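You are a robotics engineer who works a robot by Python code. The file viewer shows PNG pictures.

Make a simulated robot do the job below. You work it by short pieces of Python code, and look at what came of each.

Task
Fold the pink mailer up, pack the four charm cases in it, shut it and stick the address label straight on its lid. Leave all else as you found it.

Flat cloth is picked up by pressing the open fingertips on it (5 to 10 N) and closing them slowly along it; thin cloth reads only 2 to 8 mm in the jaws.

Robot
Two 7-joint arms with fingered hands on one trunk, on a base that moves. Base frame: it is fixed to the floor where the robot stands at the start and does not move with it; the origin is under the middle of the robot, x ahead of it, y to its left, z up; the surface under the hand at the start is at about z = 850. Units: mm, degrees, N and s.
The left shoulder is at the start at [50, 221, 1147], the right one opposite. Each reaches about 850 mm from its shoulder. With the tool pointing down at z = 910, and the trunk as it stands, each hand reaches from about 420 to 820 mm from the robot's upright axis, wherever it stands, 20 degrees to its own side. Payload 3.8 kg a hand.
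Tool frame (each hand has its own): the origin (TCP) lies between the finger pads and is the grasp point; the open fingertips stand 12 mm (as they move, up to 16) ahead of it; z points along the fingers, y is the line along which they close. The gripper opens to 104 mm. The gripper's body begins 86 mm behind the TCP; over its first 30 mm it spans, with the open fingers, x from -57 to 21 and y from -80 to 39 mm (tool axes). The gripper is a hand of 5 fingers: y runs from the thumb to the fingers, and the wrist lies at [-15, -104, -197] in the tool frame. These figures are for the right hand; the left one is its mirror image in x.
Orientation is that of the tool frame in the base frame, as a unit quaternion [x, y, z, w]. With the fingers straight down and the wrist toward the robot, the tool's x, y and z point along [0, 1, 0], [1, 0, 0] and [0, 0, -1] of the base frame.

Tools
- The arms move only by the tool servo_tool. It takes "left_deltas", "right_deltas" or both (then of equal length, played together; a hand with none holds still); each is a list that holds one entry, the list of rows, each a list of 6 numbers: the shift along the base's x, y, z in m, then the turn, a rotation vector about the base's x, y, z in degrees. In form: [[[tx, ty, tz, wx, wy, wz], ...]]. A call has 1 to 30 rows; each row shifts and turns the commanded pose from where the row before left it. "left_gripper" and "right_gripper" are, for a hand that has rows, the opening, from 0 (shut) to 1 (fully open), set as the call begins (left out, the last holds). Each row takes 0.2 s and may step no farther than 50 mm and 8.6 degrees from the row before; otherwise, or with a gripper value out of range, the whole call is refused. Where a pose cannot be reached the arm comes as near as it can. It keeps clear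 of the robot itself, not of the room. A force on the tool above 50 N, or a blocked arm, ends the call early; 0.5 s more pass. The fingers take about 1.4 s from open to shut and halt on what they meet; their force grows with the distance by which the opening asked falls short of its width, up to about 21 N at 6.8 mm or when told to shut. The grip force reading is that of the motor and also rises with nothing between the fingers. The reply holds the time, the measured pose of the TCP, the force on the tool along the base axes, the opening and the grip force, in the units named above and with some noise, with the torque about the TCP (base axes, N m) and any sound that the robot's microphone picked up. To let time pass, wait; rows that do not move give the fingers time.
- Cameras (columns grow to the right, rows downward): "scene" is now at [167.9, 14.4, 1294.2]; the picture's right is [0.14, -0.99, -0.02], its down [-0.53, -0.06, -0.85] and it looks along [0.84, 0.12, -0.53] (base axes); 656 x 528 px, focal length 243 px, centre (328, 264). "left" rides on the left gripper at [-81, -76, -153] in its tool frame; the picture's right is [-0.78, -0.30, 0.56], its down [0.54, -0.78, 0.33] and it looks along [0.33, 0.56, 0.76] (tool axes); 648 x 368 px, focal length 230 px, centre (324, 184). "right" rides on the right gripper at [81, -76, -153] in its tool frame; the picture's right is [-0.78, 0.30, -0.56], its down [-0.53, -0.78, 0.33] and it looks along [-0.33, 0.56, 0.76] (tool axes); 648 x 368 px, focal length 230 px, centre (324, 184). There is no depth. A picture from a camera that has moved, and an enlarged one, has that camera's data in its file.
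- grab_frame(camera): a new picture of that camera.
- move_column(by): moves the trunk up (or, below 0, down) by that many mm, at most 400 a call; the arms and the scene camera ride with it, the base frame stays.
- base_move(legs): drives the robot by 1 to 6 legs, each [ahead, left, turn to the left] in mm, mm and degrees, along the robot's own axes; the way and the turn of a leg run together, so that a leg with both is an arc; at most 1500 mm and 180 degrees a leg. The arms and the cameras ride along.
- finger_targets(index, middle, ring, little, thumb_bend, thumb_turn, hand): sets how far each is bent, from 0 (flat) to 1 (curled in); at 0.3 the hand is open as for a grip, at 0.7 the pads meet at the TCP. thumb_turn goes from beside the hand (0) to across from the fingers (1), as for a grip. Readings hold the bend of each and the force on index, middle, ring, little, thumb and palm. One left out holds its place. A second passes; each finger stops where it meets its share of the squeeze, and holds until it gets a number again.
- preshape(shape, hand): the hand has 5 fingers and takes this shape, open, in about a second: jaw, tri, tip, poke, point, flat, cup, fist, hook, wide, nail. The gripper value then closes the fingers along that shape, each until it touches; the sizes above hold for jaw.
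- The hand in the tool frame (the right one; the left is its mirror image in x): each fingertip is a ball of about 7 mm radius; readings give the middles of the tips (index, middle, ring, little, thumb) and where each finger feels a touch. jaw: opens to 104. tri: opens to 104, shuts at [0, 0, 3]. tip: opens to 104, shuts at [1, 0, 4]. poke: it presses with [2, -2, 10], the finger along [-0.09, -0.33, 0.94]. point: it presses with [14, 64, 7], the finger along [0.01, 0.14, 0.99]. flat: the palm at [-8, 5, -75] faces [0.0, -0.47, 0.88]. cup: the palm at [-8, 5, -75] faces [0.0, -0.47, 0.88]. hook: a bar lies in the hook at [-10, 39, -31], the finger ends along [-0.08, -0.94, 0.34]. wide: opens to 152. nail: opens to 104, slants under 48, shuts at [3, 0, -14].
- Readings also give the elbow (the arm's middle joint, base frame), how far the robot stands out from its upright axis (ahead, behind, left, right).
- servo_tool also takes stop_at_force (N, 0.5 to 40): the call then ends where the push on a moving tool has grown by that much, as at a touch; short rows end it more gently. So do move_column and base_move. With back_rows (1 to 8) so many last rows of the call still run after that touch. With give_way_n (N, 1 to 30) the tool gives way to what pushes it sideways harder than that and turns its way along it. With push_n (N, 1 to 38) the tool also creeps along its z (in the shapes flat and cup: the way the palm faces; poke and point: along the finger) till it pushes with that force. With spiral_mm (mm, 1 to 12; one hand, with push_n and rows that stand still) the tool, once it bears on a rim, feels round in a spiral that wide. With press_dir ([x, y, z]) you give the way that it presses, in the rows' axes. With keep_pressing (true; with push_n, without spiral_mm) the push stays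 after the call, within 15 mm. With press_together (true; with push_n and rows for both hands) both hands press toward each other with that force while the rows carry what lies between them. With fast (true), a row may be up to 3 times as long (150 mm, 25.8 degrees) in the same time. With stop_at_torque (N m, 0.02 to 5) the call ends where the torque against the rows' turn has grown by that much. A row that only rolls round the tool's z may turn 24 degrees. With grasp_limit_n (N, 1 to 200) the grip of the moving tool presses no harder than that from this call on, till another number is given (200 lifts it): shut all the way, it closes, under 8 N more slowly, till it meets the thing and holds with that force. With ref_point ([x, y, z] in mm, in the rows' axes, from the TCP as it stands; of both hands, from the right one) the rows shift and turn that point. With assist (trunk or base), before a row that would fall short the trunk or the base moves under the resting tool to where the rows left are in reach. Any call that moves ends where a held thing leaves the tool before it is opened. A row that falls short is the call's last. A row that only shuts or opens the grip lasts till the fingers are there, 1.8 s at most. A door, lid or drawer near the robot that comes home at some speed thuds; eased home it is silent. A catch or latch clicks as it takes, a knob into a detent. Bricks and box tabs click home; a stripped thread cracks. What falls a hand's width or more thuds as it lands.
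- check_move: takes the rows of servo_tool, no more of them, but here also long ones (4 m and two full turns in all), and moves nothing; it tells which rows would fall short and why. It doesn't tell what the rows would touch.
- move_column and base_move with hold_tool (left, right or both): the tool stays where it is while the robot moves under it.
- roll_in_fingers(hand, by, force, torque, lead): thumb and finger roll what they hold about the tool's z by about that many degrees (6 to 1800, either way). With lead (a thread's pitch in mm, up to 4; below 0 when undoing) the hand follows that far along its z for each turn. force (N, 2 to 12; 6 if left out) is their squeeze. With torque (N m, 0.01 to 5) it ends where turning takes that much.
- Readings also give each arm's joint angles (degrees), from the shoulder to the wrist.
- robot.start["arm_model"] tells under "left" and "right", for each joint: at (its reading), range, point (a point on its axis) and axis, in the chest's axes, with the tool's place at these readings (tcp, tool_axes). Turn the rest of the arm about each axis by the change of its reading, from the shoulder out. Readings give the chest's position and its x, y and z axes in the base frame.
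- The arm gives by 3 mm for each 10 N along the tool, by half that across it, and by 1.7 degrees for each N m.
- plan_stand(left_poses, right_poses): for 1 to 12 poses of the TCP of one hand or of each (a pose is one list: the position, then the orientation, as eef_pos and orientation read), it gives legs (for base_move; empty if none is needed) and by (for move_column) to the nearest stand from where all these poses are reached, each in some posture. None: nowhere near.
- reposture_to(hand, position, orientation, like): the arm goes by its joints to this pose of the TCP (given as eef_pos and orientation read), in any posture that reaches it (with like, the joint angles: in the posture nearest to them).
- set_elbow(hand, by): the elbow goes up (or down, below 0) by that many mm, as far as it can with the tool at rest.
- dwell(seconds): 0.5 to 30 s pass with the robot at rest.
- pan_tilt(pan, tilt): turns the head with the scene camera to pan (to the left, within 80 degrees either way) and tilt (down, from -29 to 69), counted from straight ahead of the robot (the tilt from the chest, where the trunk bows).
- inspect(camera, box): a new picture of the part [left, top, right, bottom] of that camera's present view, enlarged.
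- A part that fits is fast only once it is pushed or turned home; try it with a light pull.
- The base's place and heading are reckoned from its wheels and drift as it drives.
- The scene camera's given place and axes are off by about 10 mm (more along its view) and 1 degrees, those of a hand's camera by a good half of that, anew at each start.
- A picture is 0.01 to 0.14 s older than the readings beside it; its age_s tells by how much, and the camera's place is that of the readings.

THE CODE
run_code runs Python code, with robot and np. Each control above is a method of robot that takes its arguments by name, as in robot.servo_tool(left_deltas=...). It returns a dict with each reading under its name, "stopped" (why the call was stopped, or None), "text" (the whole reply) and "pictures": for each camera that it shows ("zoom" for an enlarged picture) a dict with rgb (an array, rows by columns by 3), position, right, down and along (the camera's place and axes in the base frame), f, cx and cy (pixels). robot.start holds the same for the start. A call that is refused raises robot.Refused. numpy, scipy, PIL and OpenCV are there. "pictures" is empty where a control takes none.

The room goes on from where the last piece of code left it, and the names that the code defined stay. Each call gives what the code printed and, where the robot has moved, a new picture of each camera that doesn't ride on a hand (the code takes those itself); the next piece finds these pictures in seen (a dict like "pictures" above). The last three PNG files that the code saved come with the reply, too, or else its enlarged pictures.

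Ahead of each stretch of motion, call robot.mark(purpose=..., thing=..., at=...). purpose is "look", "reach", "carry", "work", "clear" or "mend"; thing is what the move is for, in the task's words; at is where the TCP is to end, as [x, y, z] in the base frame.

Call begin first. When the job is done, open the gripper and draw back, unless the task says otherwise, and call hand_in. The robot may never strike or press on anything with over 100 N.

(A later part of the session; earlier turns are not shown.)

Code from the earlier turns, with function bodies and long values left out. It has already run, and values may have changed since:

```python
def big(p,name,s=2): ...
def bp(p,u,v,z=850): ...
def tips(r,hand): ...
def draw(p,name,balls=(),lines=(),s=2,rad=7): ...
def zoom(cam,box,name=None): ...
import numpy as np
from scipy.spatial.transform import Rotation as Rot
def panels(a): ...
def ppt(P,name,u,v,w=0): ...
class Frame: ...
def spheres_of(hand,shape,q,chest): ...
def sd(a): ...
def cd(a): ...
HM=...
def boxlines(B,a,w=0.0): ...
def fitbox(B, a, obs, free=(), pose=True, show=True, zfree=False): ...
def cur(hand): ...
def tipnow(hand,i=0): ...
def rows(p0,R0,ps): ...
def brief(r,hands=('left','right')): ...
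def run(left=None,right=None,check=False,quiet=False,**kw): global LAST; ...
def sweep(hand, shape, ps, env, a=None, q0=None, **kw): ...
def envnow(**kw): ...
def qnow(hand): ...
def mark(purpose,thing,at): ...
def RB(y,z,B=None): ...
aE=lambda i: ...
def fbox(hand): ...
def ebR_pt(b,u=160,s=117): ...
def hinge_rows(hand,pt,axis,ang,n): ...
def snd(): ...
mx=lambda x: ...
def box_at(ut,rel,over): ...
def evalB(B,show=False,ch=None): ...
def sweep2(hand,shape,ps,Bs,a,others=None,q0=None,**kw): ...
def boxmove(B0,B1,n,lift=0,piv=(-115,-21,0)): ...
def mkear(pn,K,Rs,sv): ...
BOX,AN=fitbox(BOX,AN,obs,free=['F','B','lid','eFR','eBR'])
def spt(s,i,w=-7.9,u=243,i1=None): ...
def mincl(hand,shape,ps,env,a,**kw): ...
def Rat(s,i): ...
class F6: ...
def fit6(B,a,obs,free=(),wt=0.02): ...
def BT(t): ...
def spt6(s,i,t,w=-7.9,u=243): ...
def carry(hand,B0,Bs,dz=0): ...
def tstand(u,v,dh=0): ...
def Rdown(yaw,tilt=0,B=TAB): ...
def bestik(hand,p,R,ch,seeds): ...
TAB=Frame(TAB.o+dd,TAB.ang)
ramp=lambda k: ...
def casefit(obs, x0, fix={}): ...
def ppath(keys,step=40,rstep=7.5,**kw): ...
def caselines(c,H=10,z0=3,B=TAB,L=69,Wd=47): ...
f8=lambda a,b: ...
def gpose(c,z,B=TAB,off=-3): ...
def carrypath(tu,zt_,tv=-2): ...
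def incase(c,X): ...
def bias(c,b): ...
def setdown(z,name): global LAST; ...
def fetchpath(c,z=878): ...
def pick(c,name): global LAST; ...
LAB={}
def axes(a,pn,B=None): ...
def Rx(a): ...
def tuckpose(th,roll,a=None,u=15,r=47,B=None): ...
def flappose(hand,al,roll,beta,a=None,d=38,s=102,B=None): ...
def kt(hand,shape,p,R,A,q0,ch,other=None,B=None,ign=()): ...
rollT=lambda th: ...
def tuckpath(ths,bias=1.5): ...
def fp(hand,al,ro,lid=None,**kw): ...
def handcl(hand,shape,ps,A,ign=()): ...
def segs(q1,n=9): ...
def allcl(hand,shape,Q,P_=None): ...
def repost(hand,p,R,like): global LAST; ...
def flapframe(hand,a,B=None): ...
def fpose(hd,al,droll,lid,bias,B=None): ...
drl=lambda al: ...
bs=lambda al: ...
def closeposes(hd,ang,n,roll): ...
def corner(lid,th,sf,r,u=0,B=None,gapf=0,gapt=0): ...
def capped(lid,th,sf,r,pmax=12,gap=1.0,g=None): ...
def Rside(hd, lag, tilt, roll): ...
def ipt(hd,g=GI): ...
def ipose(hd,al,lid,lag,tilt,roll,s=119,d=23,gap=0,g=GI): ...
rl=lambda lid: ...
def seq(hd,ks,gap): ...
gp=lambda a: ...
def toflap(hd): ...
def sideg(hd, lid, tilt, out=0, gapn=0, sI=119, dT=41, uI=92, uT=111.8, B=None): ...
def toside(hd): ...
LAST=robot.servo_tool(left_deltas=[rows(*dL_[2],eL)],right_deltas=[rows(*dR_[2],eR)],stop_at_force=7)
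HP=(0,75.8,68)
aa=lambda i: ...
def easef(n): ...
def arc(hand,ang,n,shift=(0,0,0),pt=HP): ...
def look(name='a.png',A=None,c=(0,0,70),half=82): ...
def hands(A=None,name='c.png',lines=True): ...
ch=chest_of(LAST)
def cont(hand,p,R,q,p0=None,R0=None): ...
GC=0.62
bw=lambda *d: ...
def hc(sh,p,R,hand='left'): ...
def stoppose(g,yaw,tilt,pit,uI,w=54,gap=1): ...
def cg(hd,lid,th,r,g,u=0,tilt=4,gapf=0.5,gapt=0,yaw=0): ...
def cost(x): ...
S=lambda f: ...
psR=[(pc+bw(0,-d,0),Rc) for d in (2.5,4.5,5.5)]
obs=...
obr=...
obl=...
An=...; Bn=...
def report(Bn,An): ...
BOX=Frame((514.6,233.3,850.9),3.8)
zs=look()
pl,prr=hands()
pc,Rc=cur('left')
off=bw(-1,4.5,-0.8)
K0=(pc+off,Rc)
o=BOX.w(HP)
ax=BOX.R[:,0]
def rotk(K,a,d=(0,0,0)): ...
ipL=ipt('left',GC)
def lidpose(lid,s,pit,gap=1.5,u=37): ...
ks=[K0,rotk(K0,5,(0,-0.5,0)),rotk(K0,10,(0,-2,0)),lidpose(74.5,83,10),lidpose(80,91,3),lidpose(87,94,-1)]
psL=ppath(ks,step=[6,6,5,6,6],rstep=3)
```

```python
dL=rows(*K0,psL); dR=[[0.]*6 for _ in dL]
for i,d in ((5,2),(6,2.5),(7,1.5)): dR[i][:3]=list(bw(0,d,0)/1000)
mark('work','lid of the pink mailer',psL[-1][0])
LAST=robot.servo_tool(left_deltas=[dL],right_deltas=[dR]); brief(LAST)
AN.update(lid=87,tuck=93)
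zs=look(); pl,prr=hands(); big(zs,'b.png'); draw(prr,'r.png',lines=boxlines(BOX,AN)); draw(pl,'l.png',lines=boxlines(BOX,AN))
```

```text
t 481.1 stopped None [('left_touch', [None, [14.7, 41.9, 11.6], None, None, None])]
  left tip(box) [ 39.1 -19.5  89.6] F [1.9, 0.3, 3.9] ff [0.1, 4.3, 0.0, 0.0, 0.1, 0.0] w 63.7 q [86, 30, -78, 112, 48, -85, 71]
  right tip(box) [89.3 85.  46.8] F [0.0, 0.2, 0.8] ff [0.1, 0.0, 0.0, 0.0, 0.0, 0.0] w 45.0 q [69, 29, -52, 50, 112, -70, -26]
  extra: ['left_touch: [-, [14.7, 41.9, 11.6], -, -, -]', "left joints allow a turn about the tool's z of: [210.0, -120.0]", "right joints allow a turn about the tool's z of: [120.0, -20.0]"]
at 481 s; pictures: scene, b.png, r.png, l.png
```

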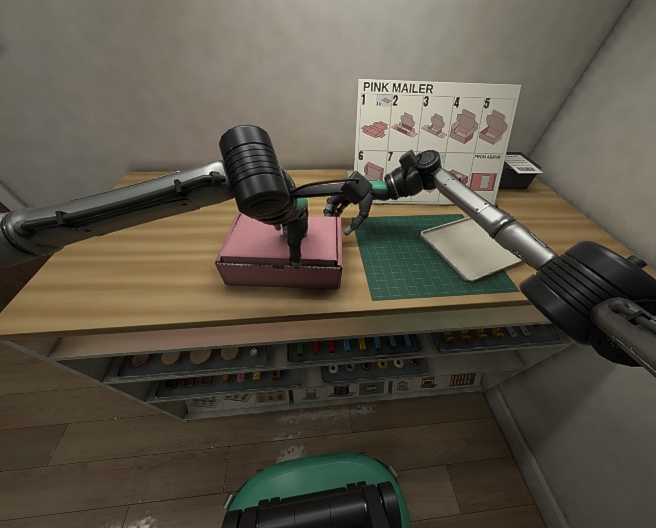

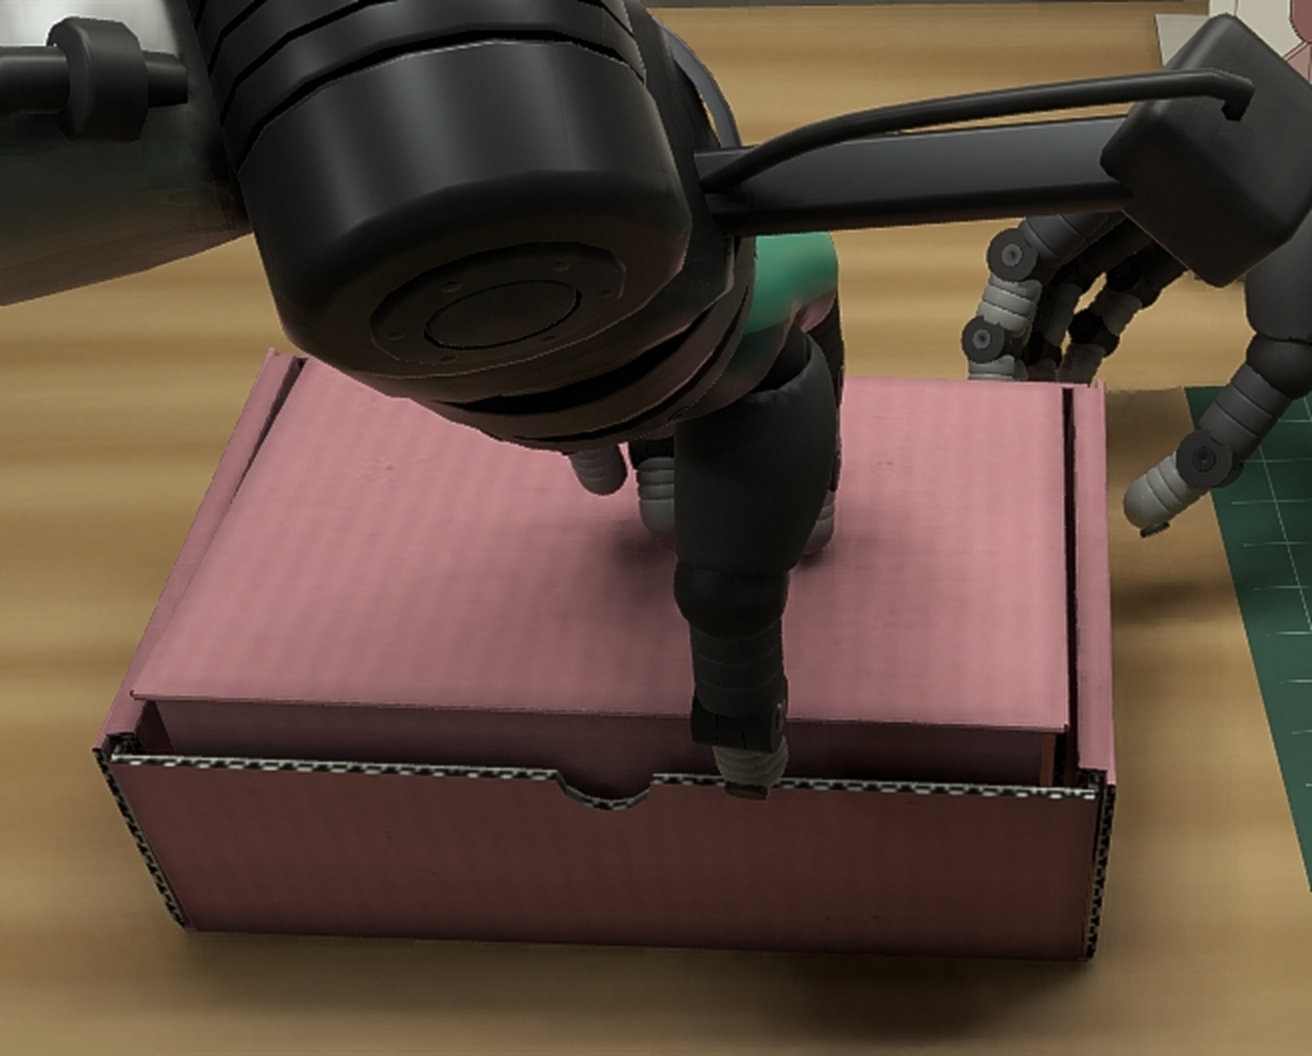

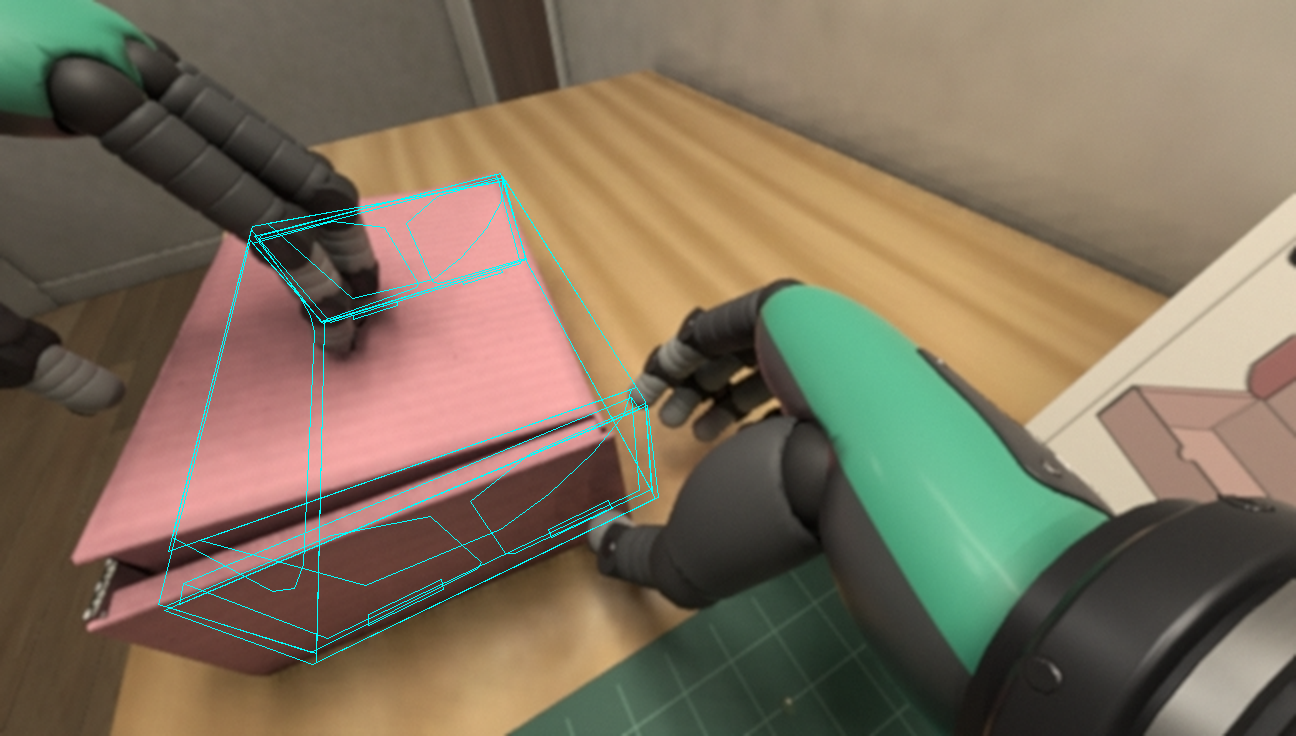

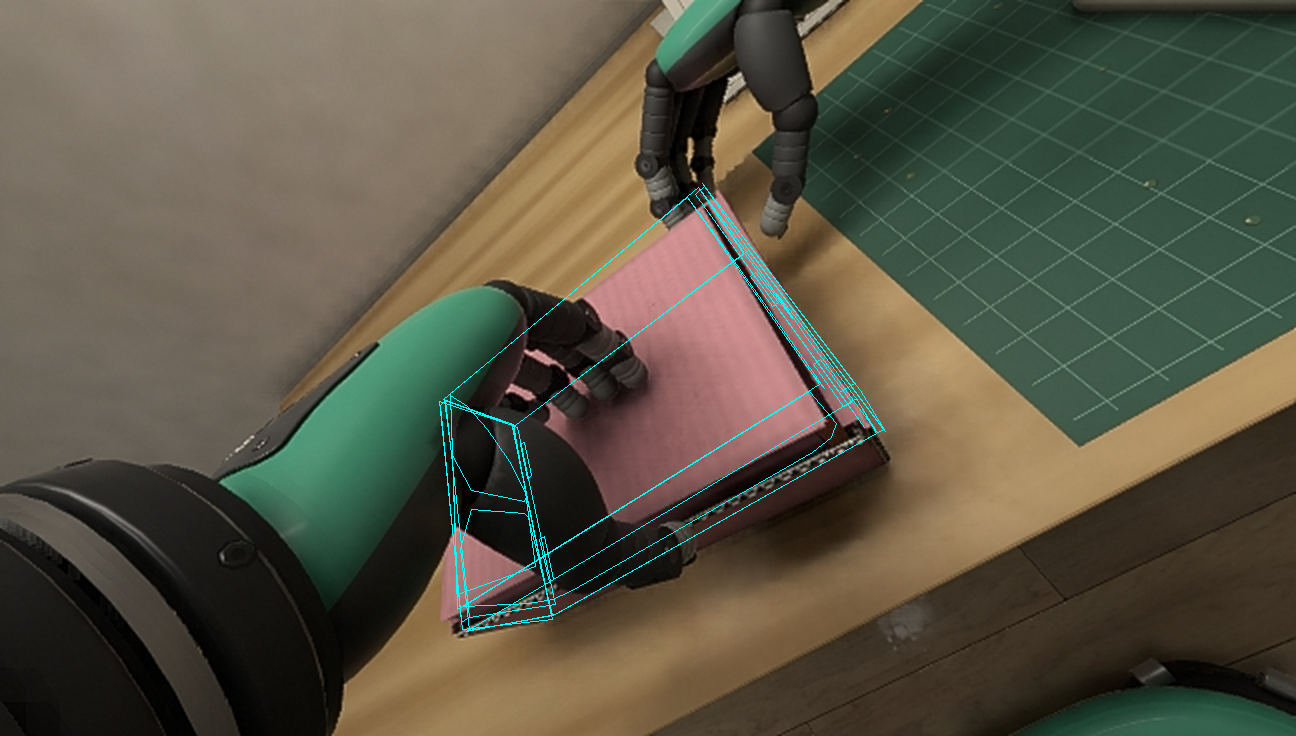

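```python
pc,Rc=cur('left'); psL=[(pc+bw(0,-0.05*d,-d),Rc) for d in (3,6,9,12,14,16,18,20,22)]
mark('work','lid of the pink mailer',psL[-3][0])
run(psL,None,stop_at_force=6)
zs=look(); big(zs,'b.png'); pl,prr=hands(lines=False)
```

```text
t 483.0 stopped stopped in row 7 (left hand): the force on the tool changed by as much as was asked; the commanded pose now lies on the row's line, as far along as the tool got [('left_touch', [None, [15.5, 36.9, 11.7], None, None, None])]
  left tip(box) [ 39.8 -19.7  77.4] F [-1.5, -0.1, 3.3] ff [0.0, 3.3, 0.0, 0.1, 0.0, 0.1] w 62.5 q [84, 30, -79, 112, 46, -84, 72]
  right tip(box) [89.1 84.7 47.1] F [0.0, -0.2, 0.3] ff [0.1, 0.1, 0.0, 0.1, 0.1, 0.0] w 45.0 q [69, 29, -52, 50, 112, -70, -26]
  extra: ['left_touch: [-, [15.5, 36.9, 11.7], -, -, -]', "left joints allow a turn about the tool's z of: [210.0, -120.0]", "stopped in row 7 (left hand): the force on the tool changed by as much as was asked; the commanded pose now lies on the row's line, as far along as the tool got"]
at 483 s; pictures: scene, l.png, r.png, c.png
```

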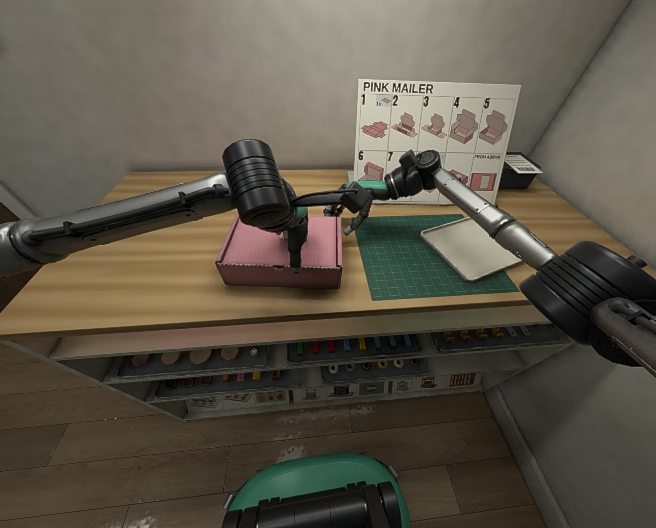

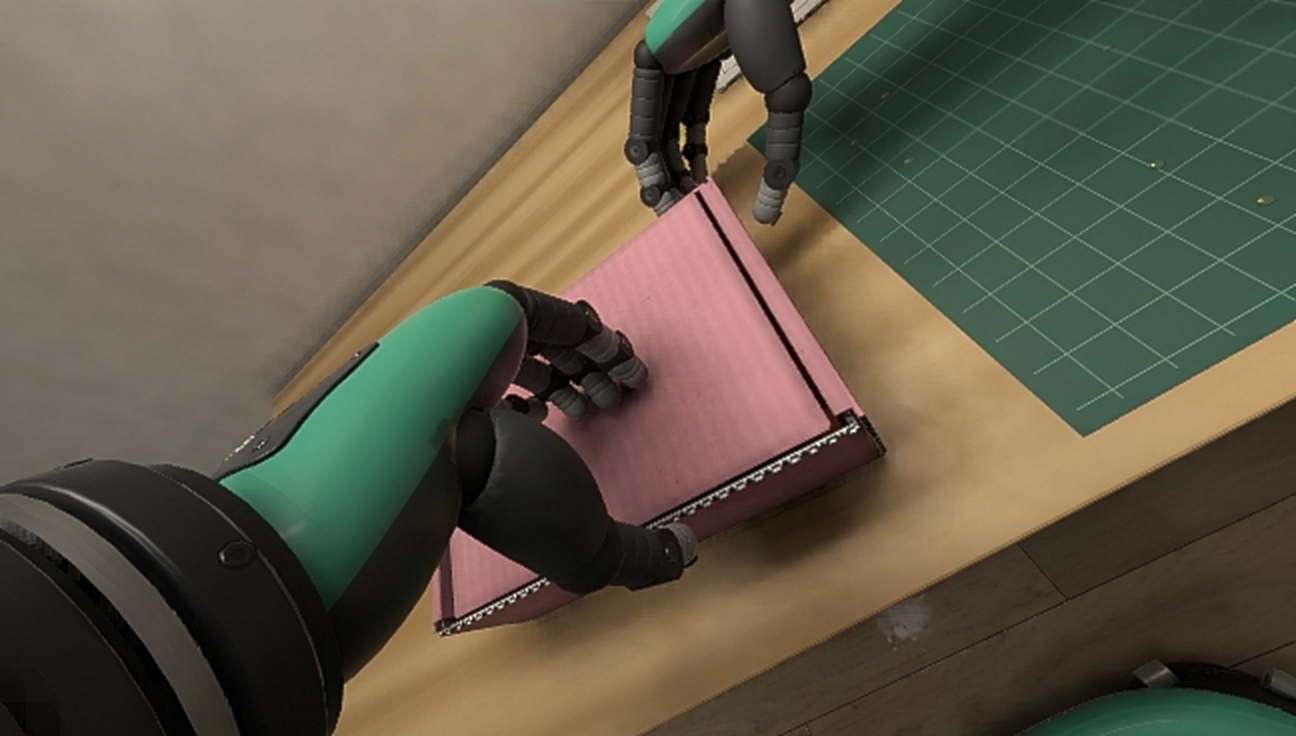

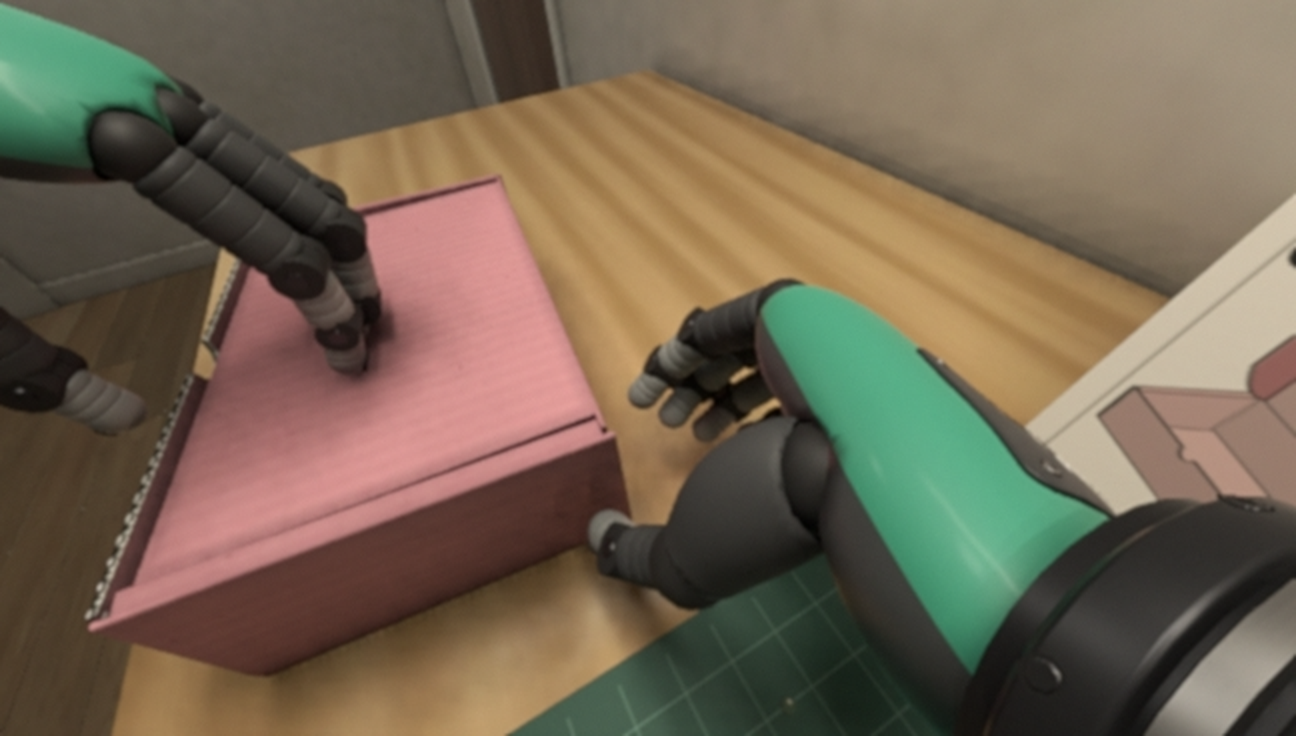

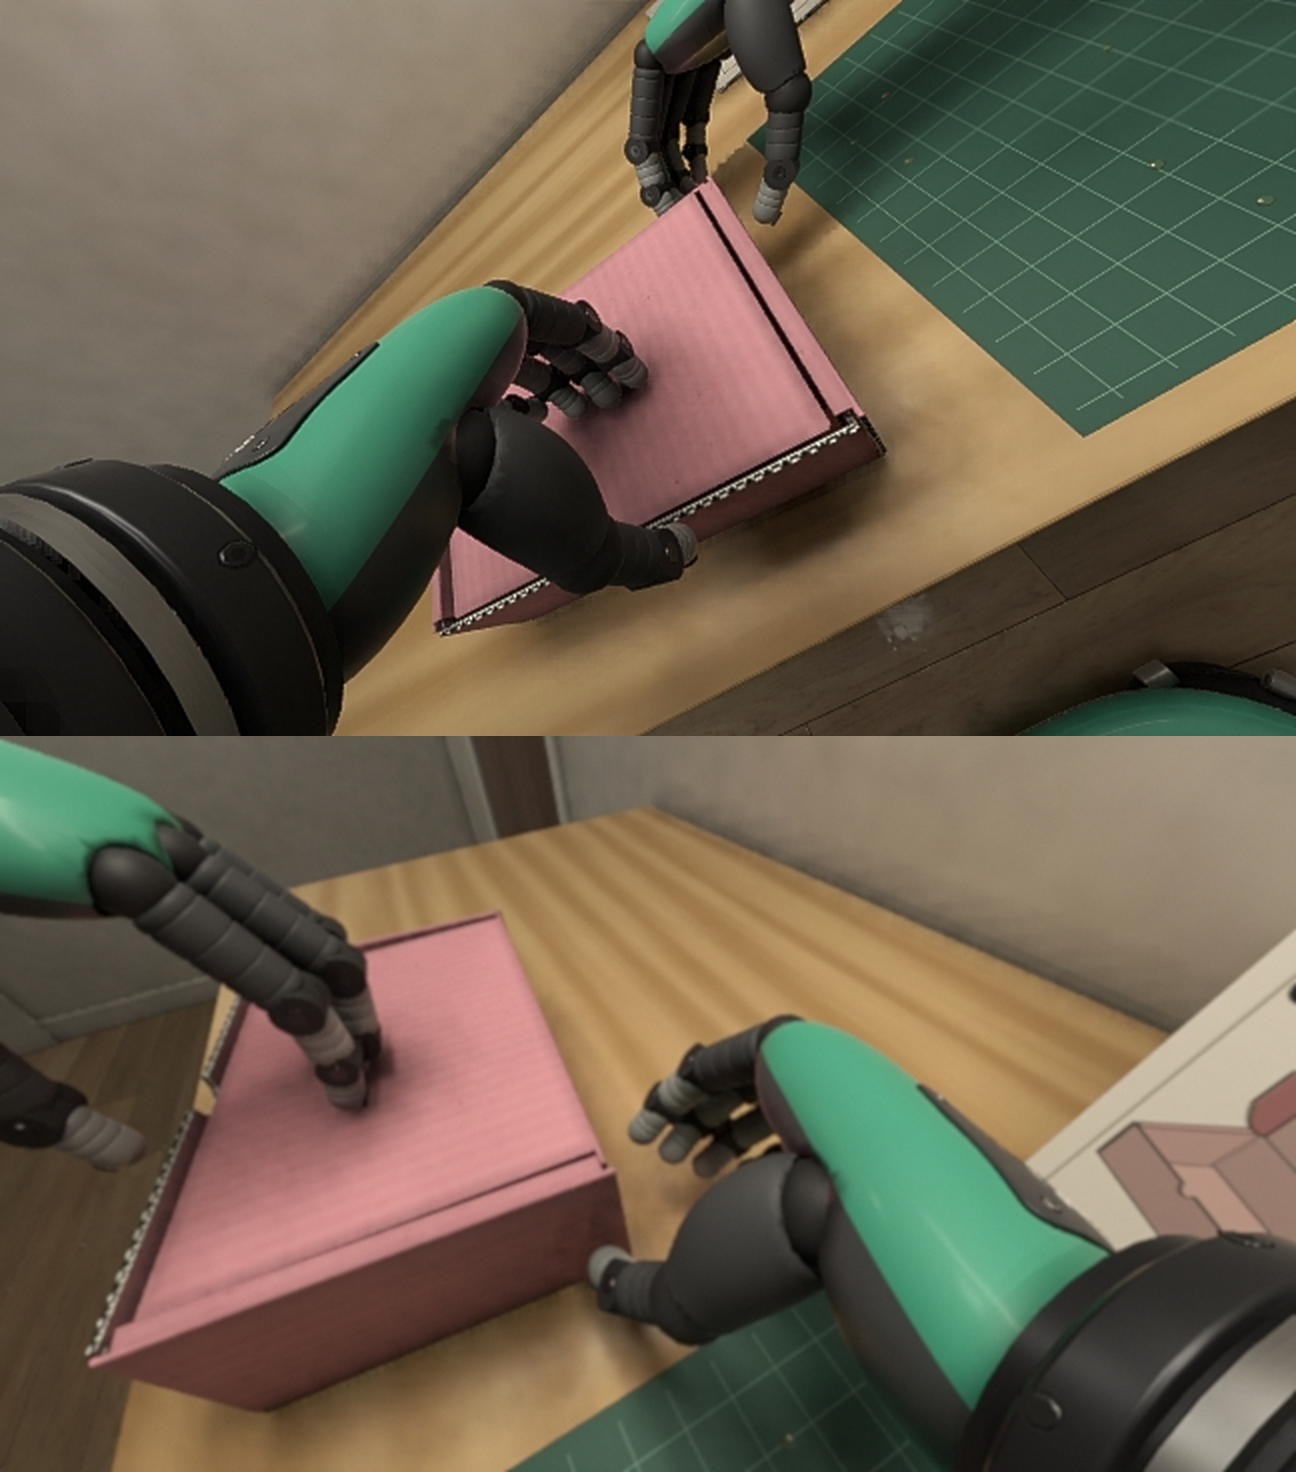

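```python
pc,Rc=cur('left'); psL=[(pc+bw(-0.15*d,0,d),Rc) for d in (3,8,15,20)]
mark('clear','lid of the pink mailer',psL[-1][0])
run(psL,None)
zs=look(); big(zs,'b.png'); pl,prr=hands(lines=False)
```

```text
t 484.3 stopped None []
  left tip(box) [ 36.1 -19.1  97.6] F [0.3, -0.4, -0.4] ff [0.0, 0.0, 0.0, 0.0, 0.1, 0.1] w 63.5 q [86, 30, -77, 112, 49, -86, 70]
  right tip(box) [89.2 85.2 46.7] F [0.9, 0.1, 0.4] ff [0.1, 0.0, 0.0, 0.0, 0.0, 0.0] w 45.0 q [69, 29, -52, 50, 112, -70, -26]
  extra: ["left joints allow a turn about the tool's z of: [210.0, -140.0]"]
at 484 s; pictures: scene, l.png, r.png, c.png
```

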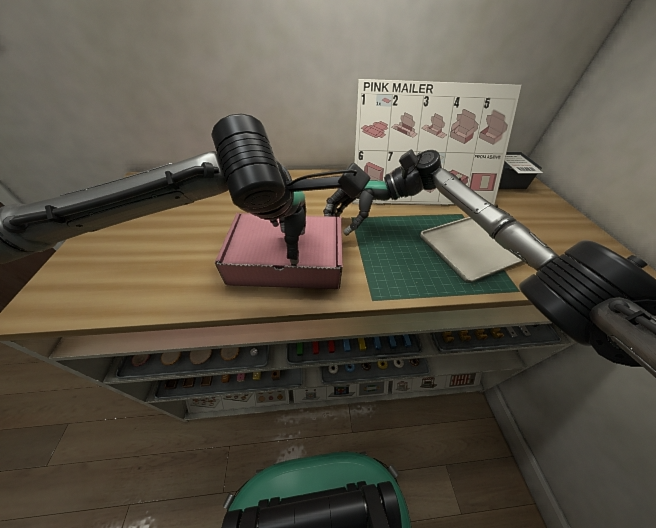

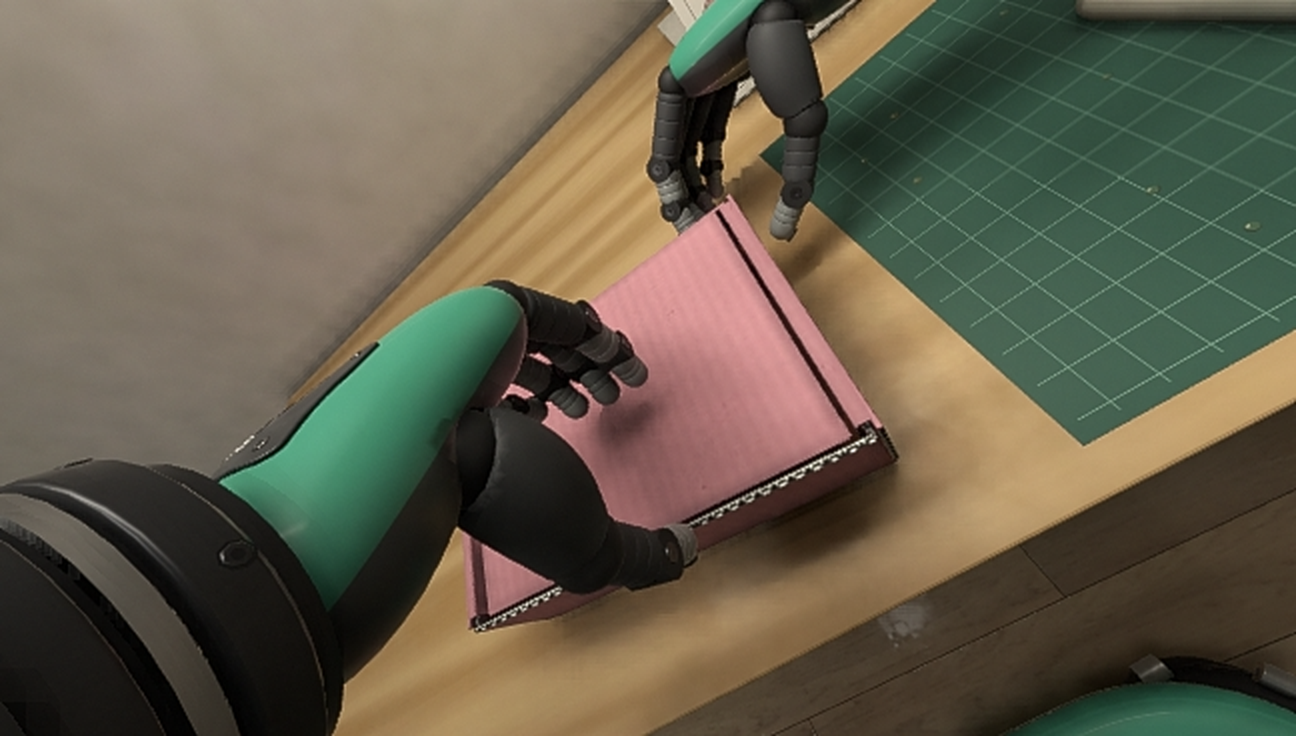

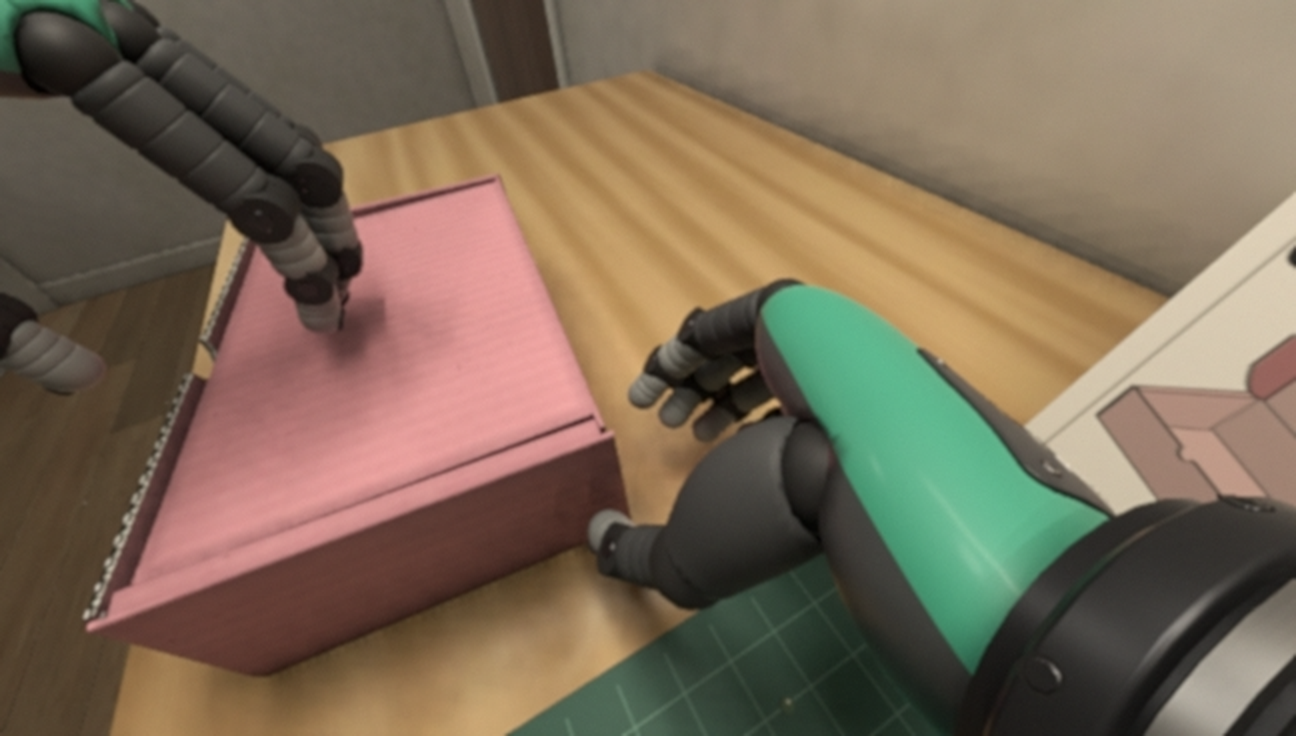

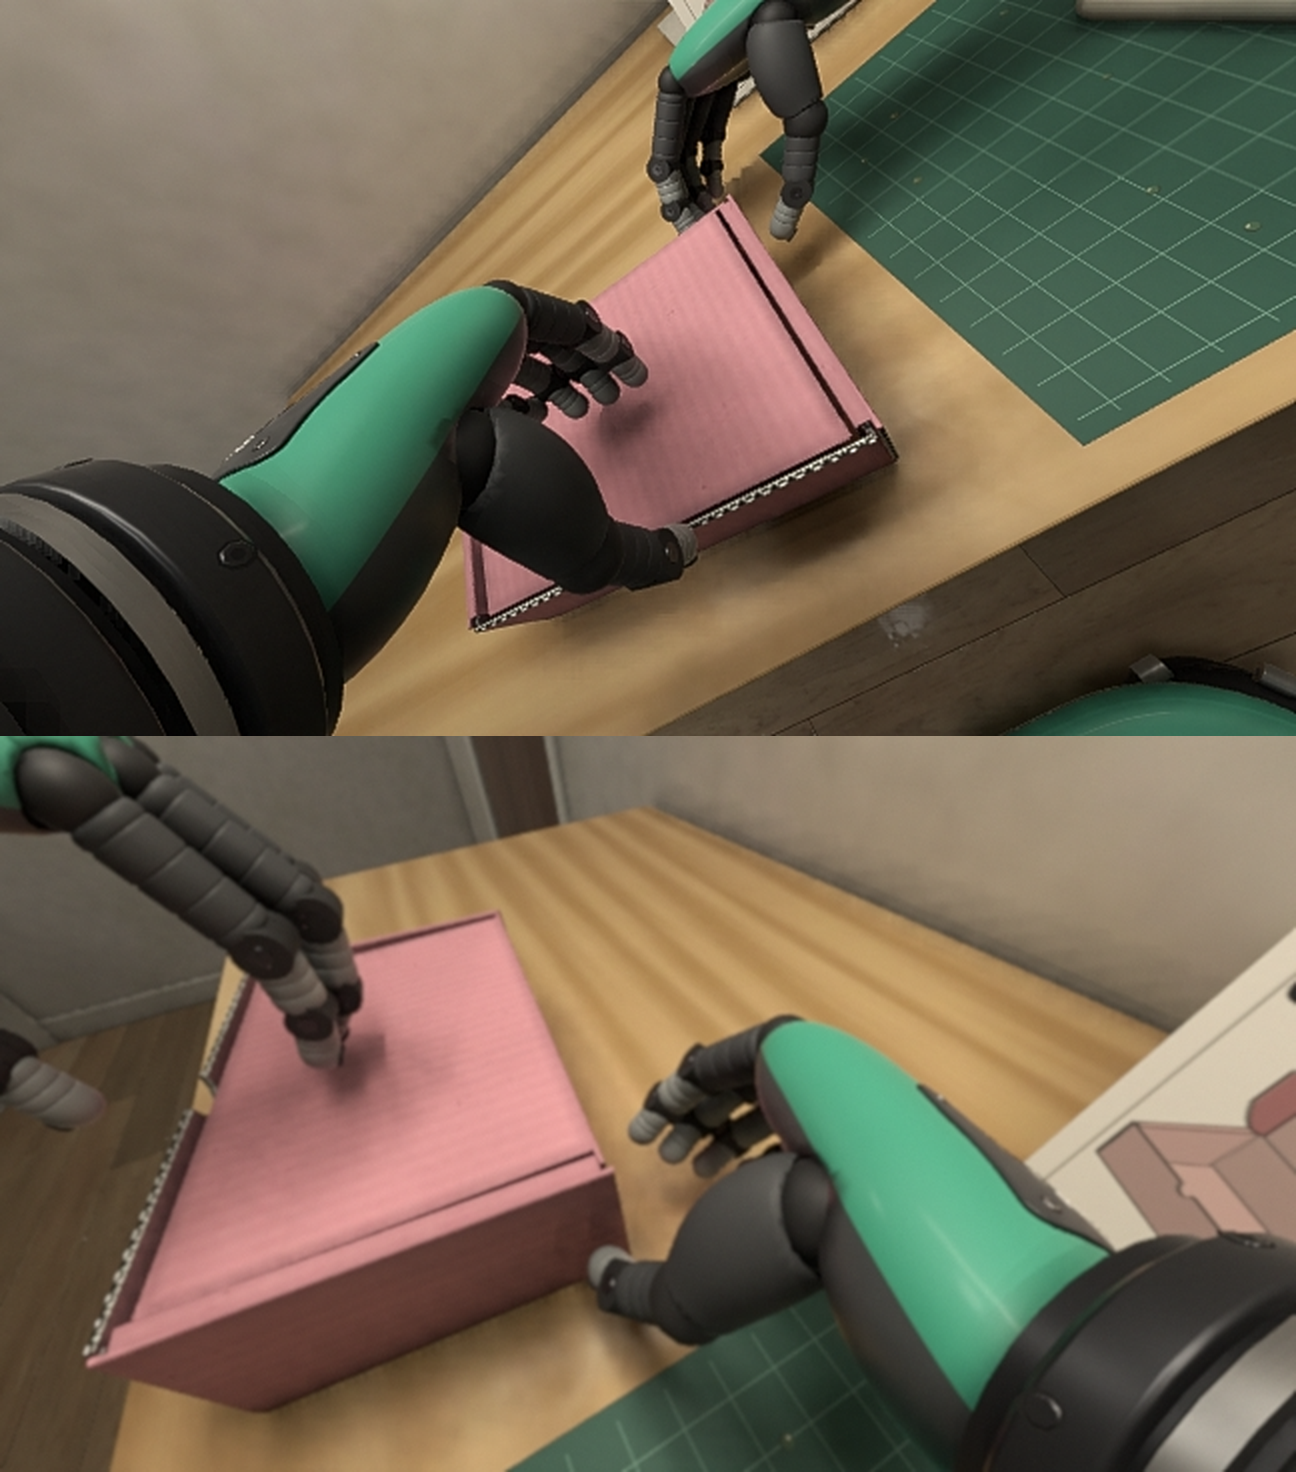

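```python
big(zs,'b.png')
LAB['s2']=zoom('scene',[486,138,560,198],'s.png')
zz=zoom('scene',[400,140,510,215],'t.png')
print(list(LAB)); big(LAB['r1'],'r.png')
```

```text
['r1', 's1', 's2']
at 484 s; pictures: s.png, t.png, r.png
```

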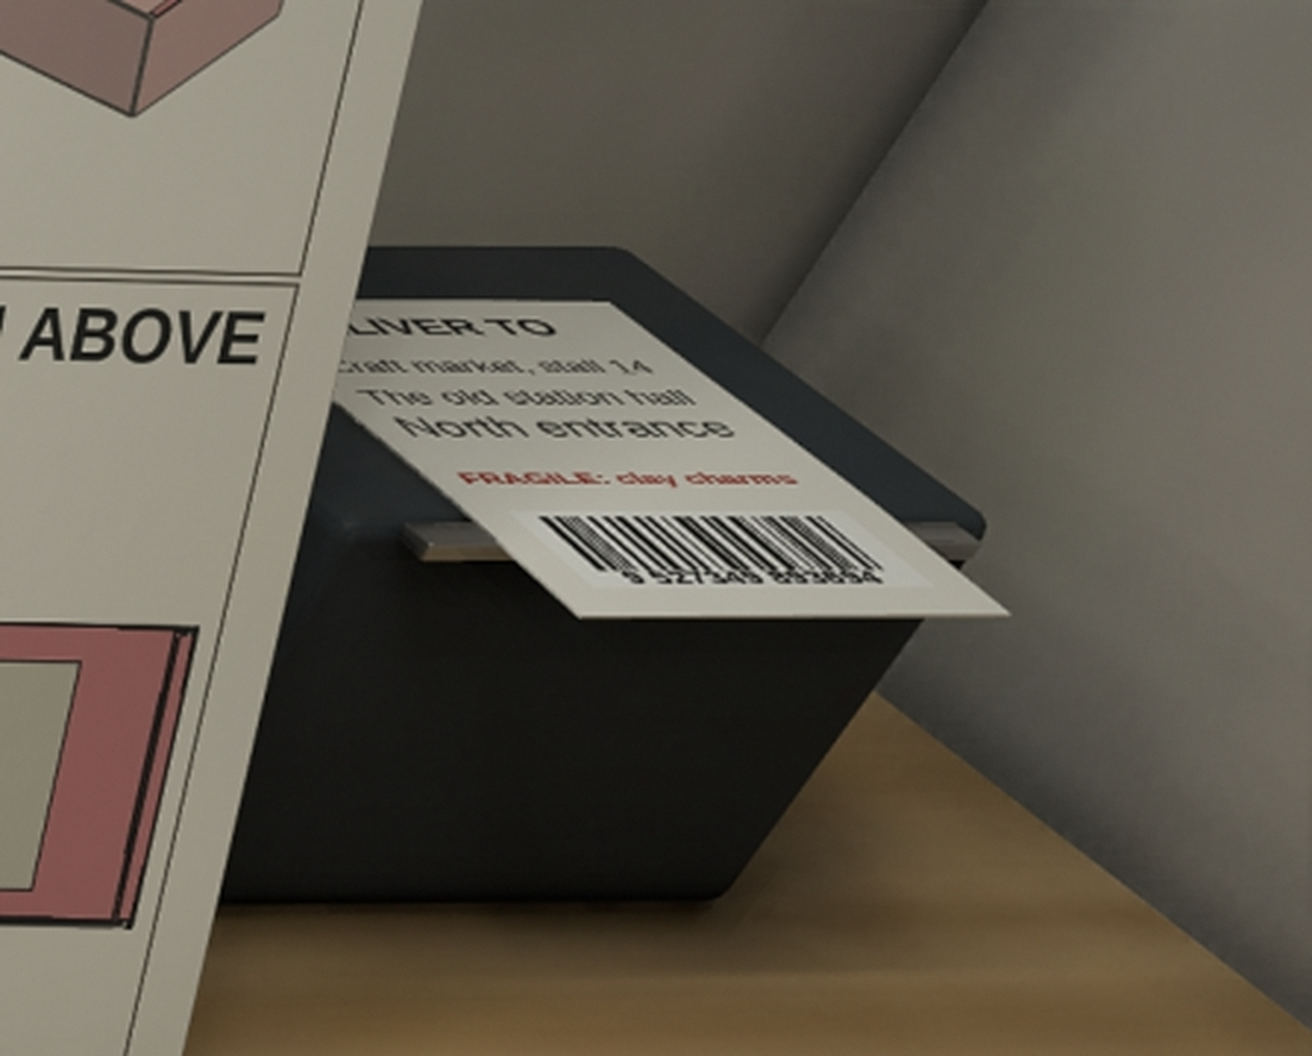

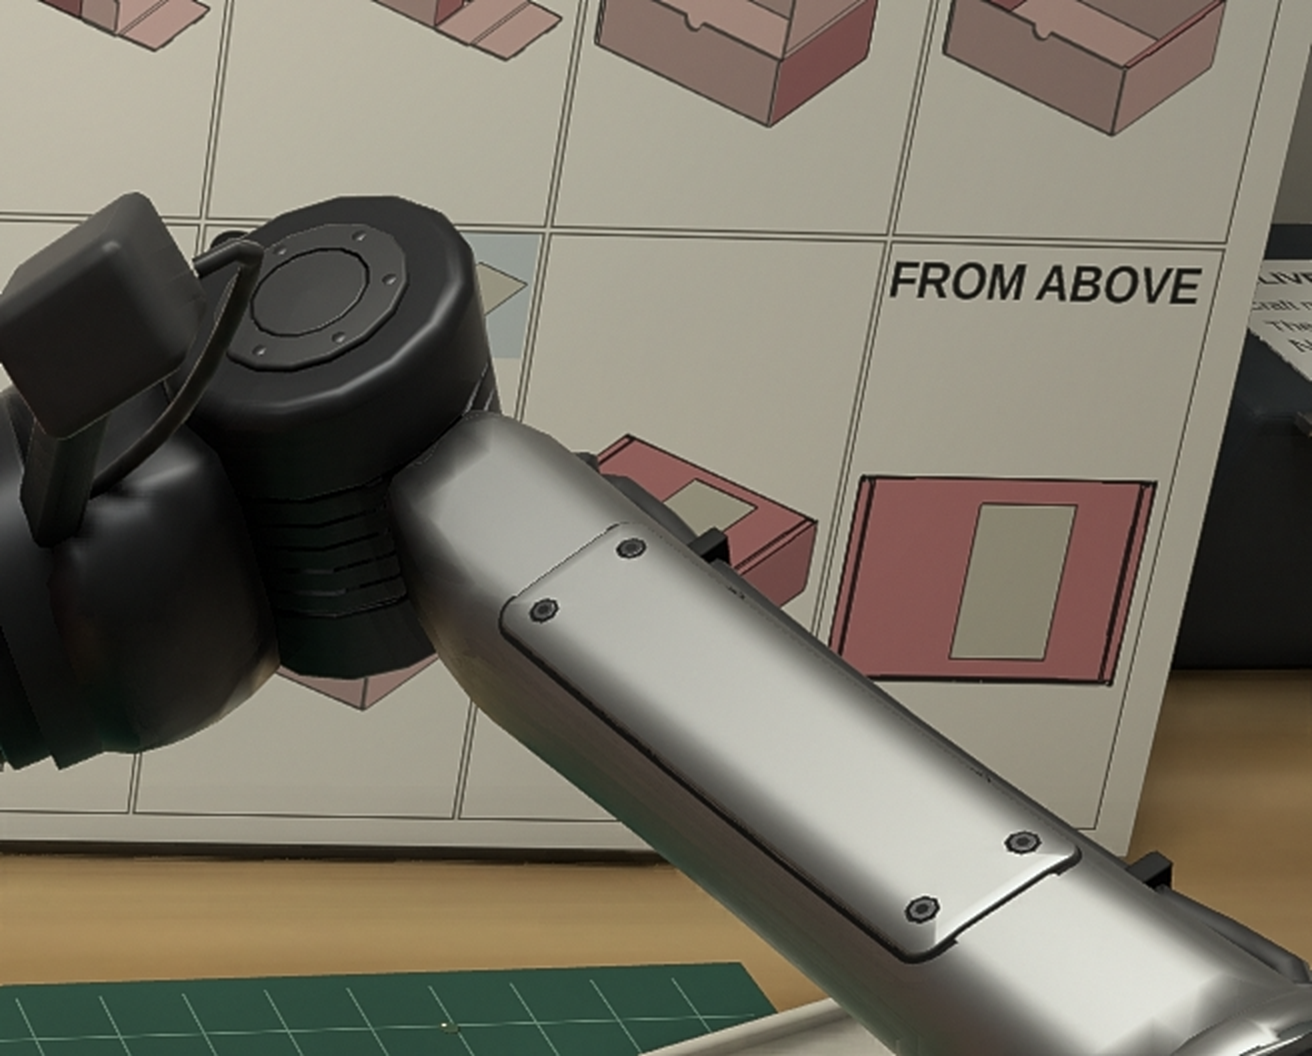

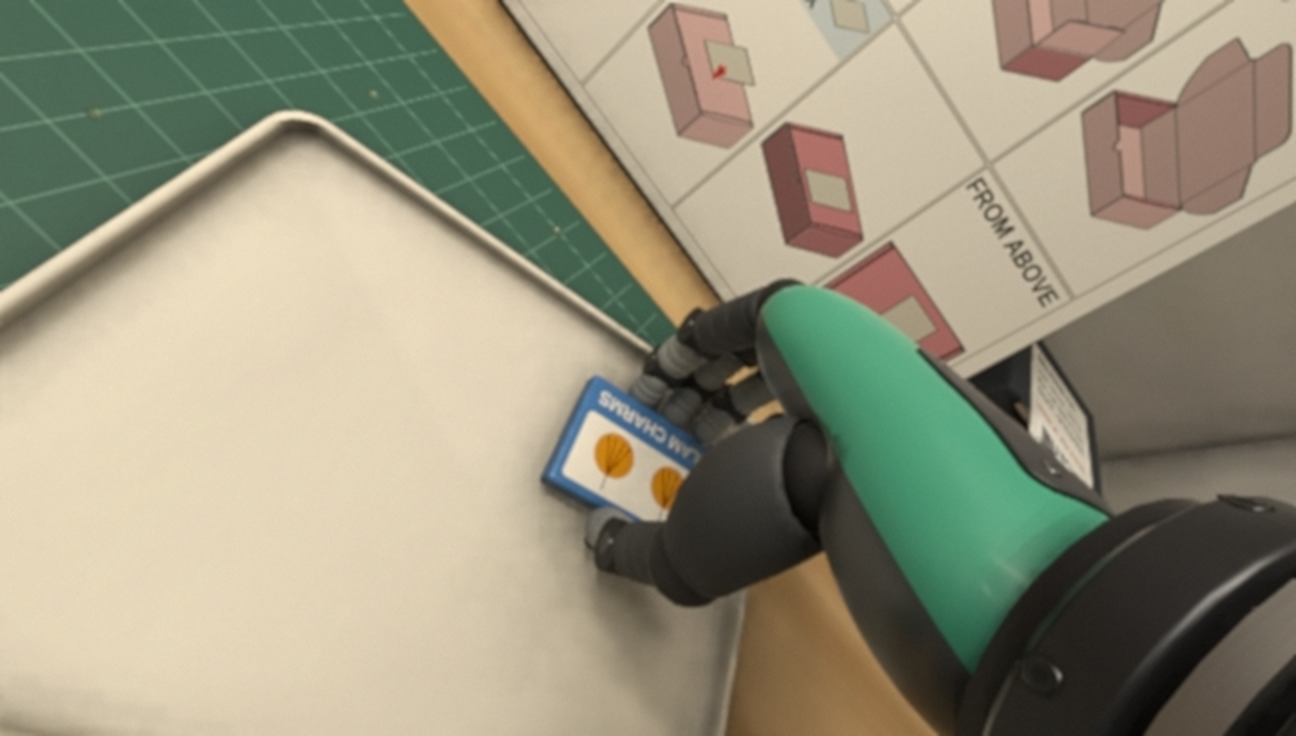

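```python
import cv2
Hh=cv2.getPerspectiveTransform(np.float32([(862,476),(1157,482),(1112,685),(824,677)]),np.float32([(-116.8,76),(116.8,76),(116.8,-78),(-116.8,-78)]))
print(cv2.perspectiveTransform(np.float32([[(982,503),(1076,505),(1044,660),(949,658)]]),Hh))
s2=LAB['s2']
print('bottom',TAB.l(bp(s2,724/2,899/2,850)),TAB.l(bp(s2,225/2,903/2,850)))
print('table right edge',TAB.l(bp(s2,878/2,693/2,850)),TAB.l(bp(s2,1310/2,1024/2,850)))
for z in (920,925,930,935,940):
    print(z,'disp top',[np.round(TAB.l(bp(s2,x/2,y/2,z))[:2]).tolist() for x,y in ((988,524),(335,524),(626,247))],'label',[np.round(TAB.l(bp(s2,x/2,y/2,z))[:2],1).tolist() for x,y in ((581,617),(1012,615),(611,301))],'bar',[np.round(TAB.l(bp(s2,x/2,y/2,z))[:2]).tolist() for x,y in ((422,544),(978,542))])
print('sheet',TAB.l(bp(s2,184/2,1054/2,850)),TAB.l(bp(zz,1127/2,856/2,850)))
print(TAB.l(s2['position']),TAB.o,TAB.ang)
```

```text
[[[-17.2  57.7]
  [ 57.3  57.7]
  [ 58.1 -60.2]
  [-18.5 -60.6]]]
bottom [1278.   426.5    0. ] [1179.8  427.4    0. ]
table right edge [1360.3  500.2    0. ] [1362.7  382.8    0. ]
920 disp top [[1282.0, 432.0], [1162.0, 433.0], [1286.0, 541.0]] label [[1186.1, 400.4], [1264.1, 399.9], [1268.0, 518.2]] bar [[1173.0, 426.0], [1276.0, 425.0]]
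925 disp top [[1272.0, 422.0], [1153.0, 423.0], [1275.0, 530.0]] label [[1176.7, 391.0], [1253.6, 390.6], [1257.4, 507.1]] bar [[1164.0, 416.0], [1265.0, 415.0]]
930 disp top [[1261.0, 412.0], [1144.0, 413.0], [1264.0, 518.0]] label [[1167.4, 381.7], [1243.0, 381.3], [1246.9, 496.0]] bar [[1155.0, 406.0], [1255.0, 406.0]]
935 disp top [[1250.0, 402.0], [1135.0, 403.0], [1254.0, 507.0]] label [[1158.1, 372.3], [1232.5, 371.9], [1236.3, 484.9]] bar [[1146.0, 397.0], [1244.0, 396.0]]
940 disp top [[1239.0, 392.0], [1126.0, 394.0], [1243.0, 495.0]] label [[1148.7, 363.0], [1222.0, 362.6], [1225.8, 473.9]] bar [[1137.0, 387.0], [1233.0, 386.0]]
sheet [1144.1  379.2    0. ] [1117.6  342.3    0. ]
[ 556.7 -228.9  406.8] [307.4 724.5 850. ] 6.1
at 484 s; pictures: none, as the robot has not moved
```

```python
draw(zs,'b.png')
S=HM['j0']; 
for nm in ('j0','j15','j30'):
    S=HM[nm]; print(nm,[(z,round(float((S[:,1]+S[:,3])[(np.abs(S[:,2]-z)<6)].max()),1)) for z in (4,-6,-16,-26,-36,-46,-56,-66,-80,-100) if (np.abs(S[:,2]-z)<6).any()])
```

```text
j0 [(4, 14.0), (-6, 16.5), (-16, 24.7), (-26, 30.3), (-36, 36.0), (-46, 35.3), (-56, 34.6), (-66, 33.9), (-80, 37.0), (-100, 14.3)]
j15 [(4, 21.8), (-6, 25.0), (-16, 29.5), (-26, 33.9), (-36, 38.4), (-46, 37.2), (-56, 36.0), (-66, 34.9), (-80, 37.0), (-100, 14.3)]
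j30 [(4, 30.3), (-6, 31.1), (-16, 34.3), (-26, 37.5), (-36, 40.8), (-46, 39.1), (-56, 37.5), (-66, 35.8), (-80, 37.0), (-100, 14.3)]
at 484 s; pictures: b.png
```

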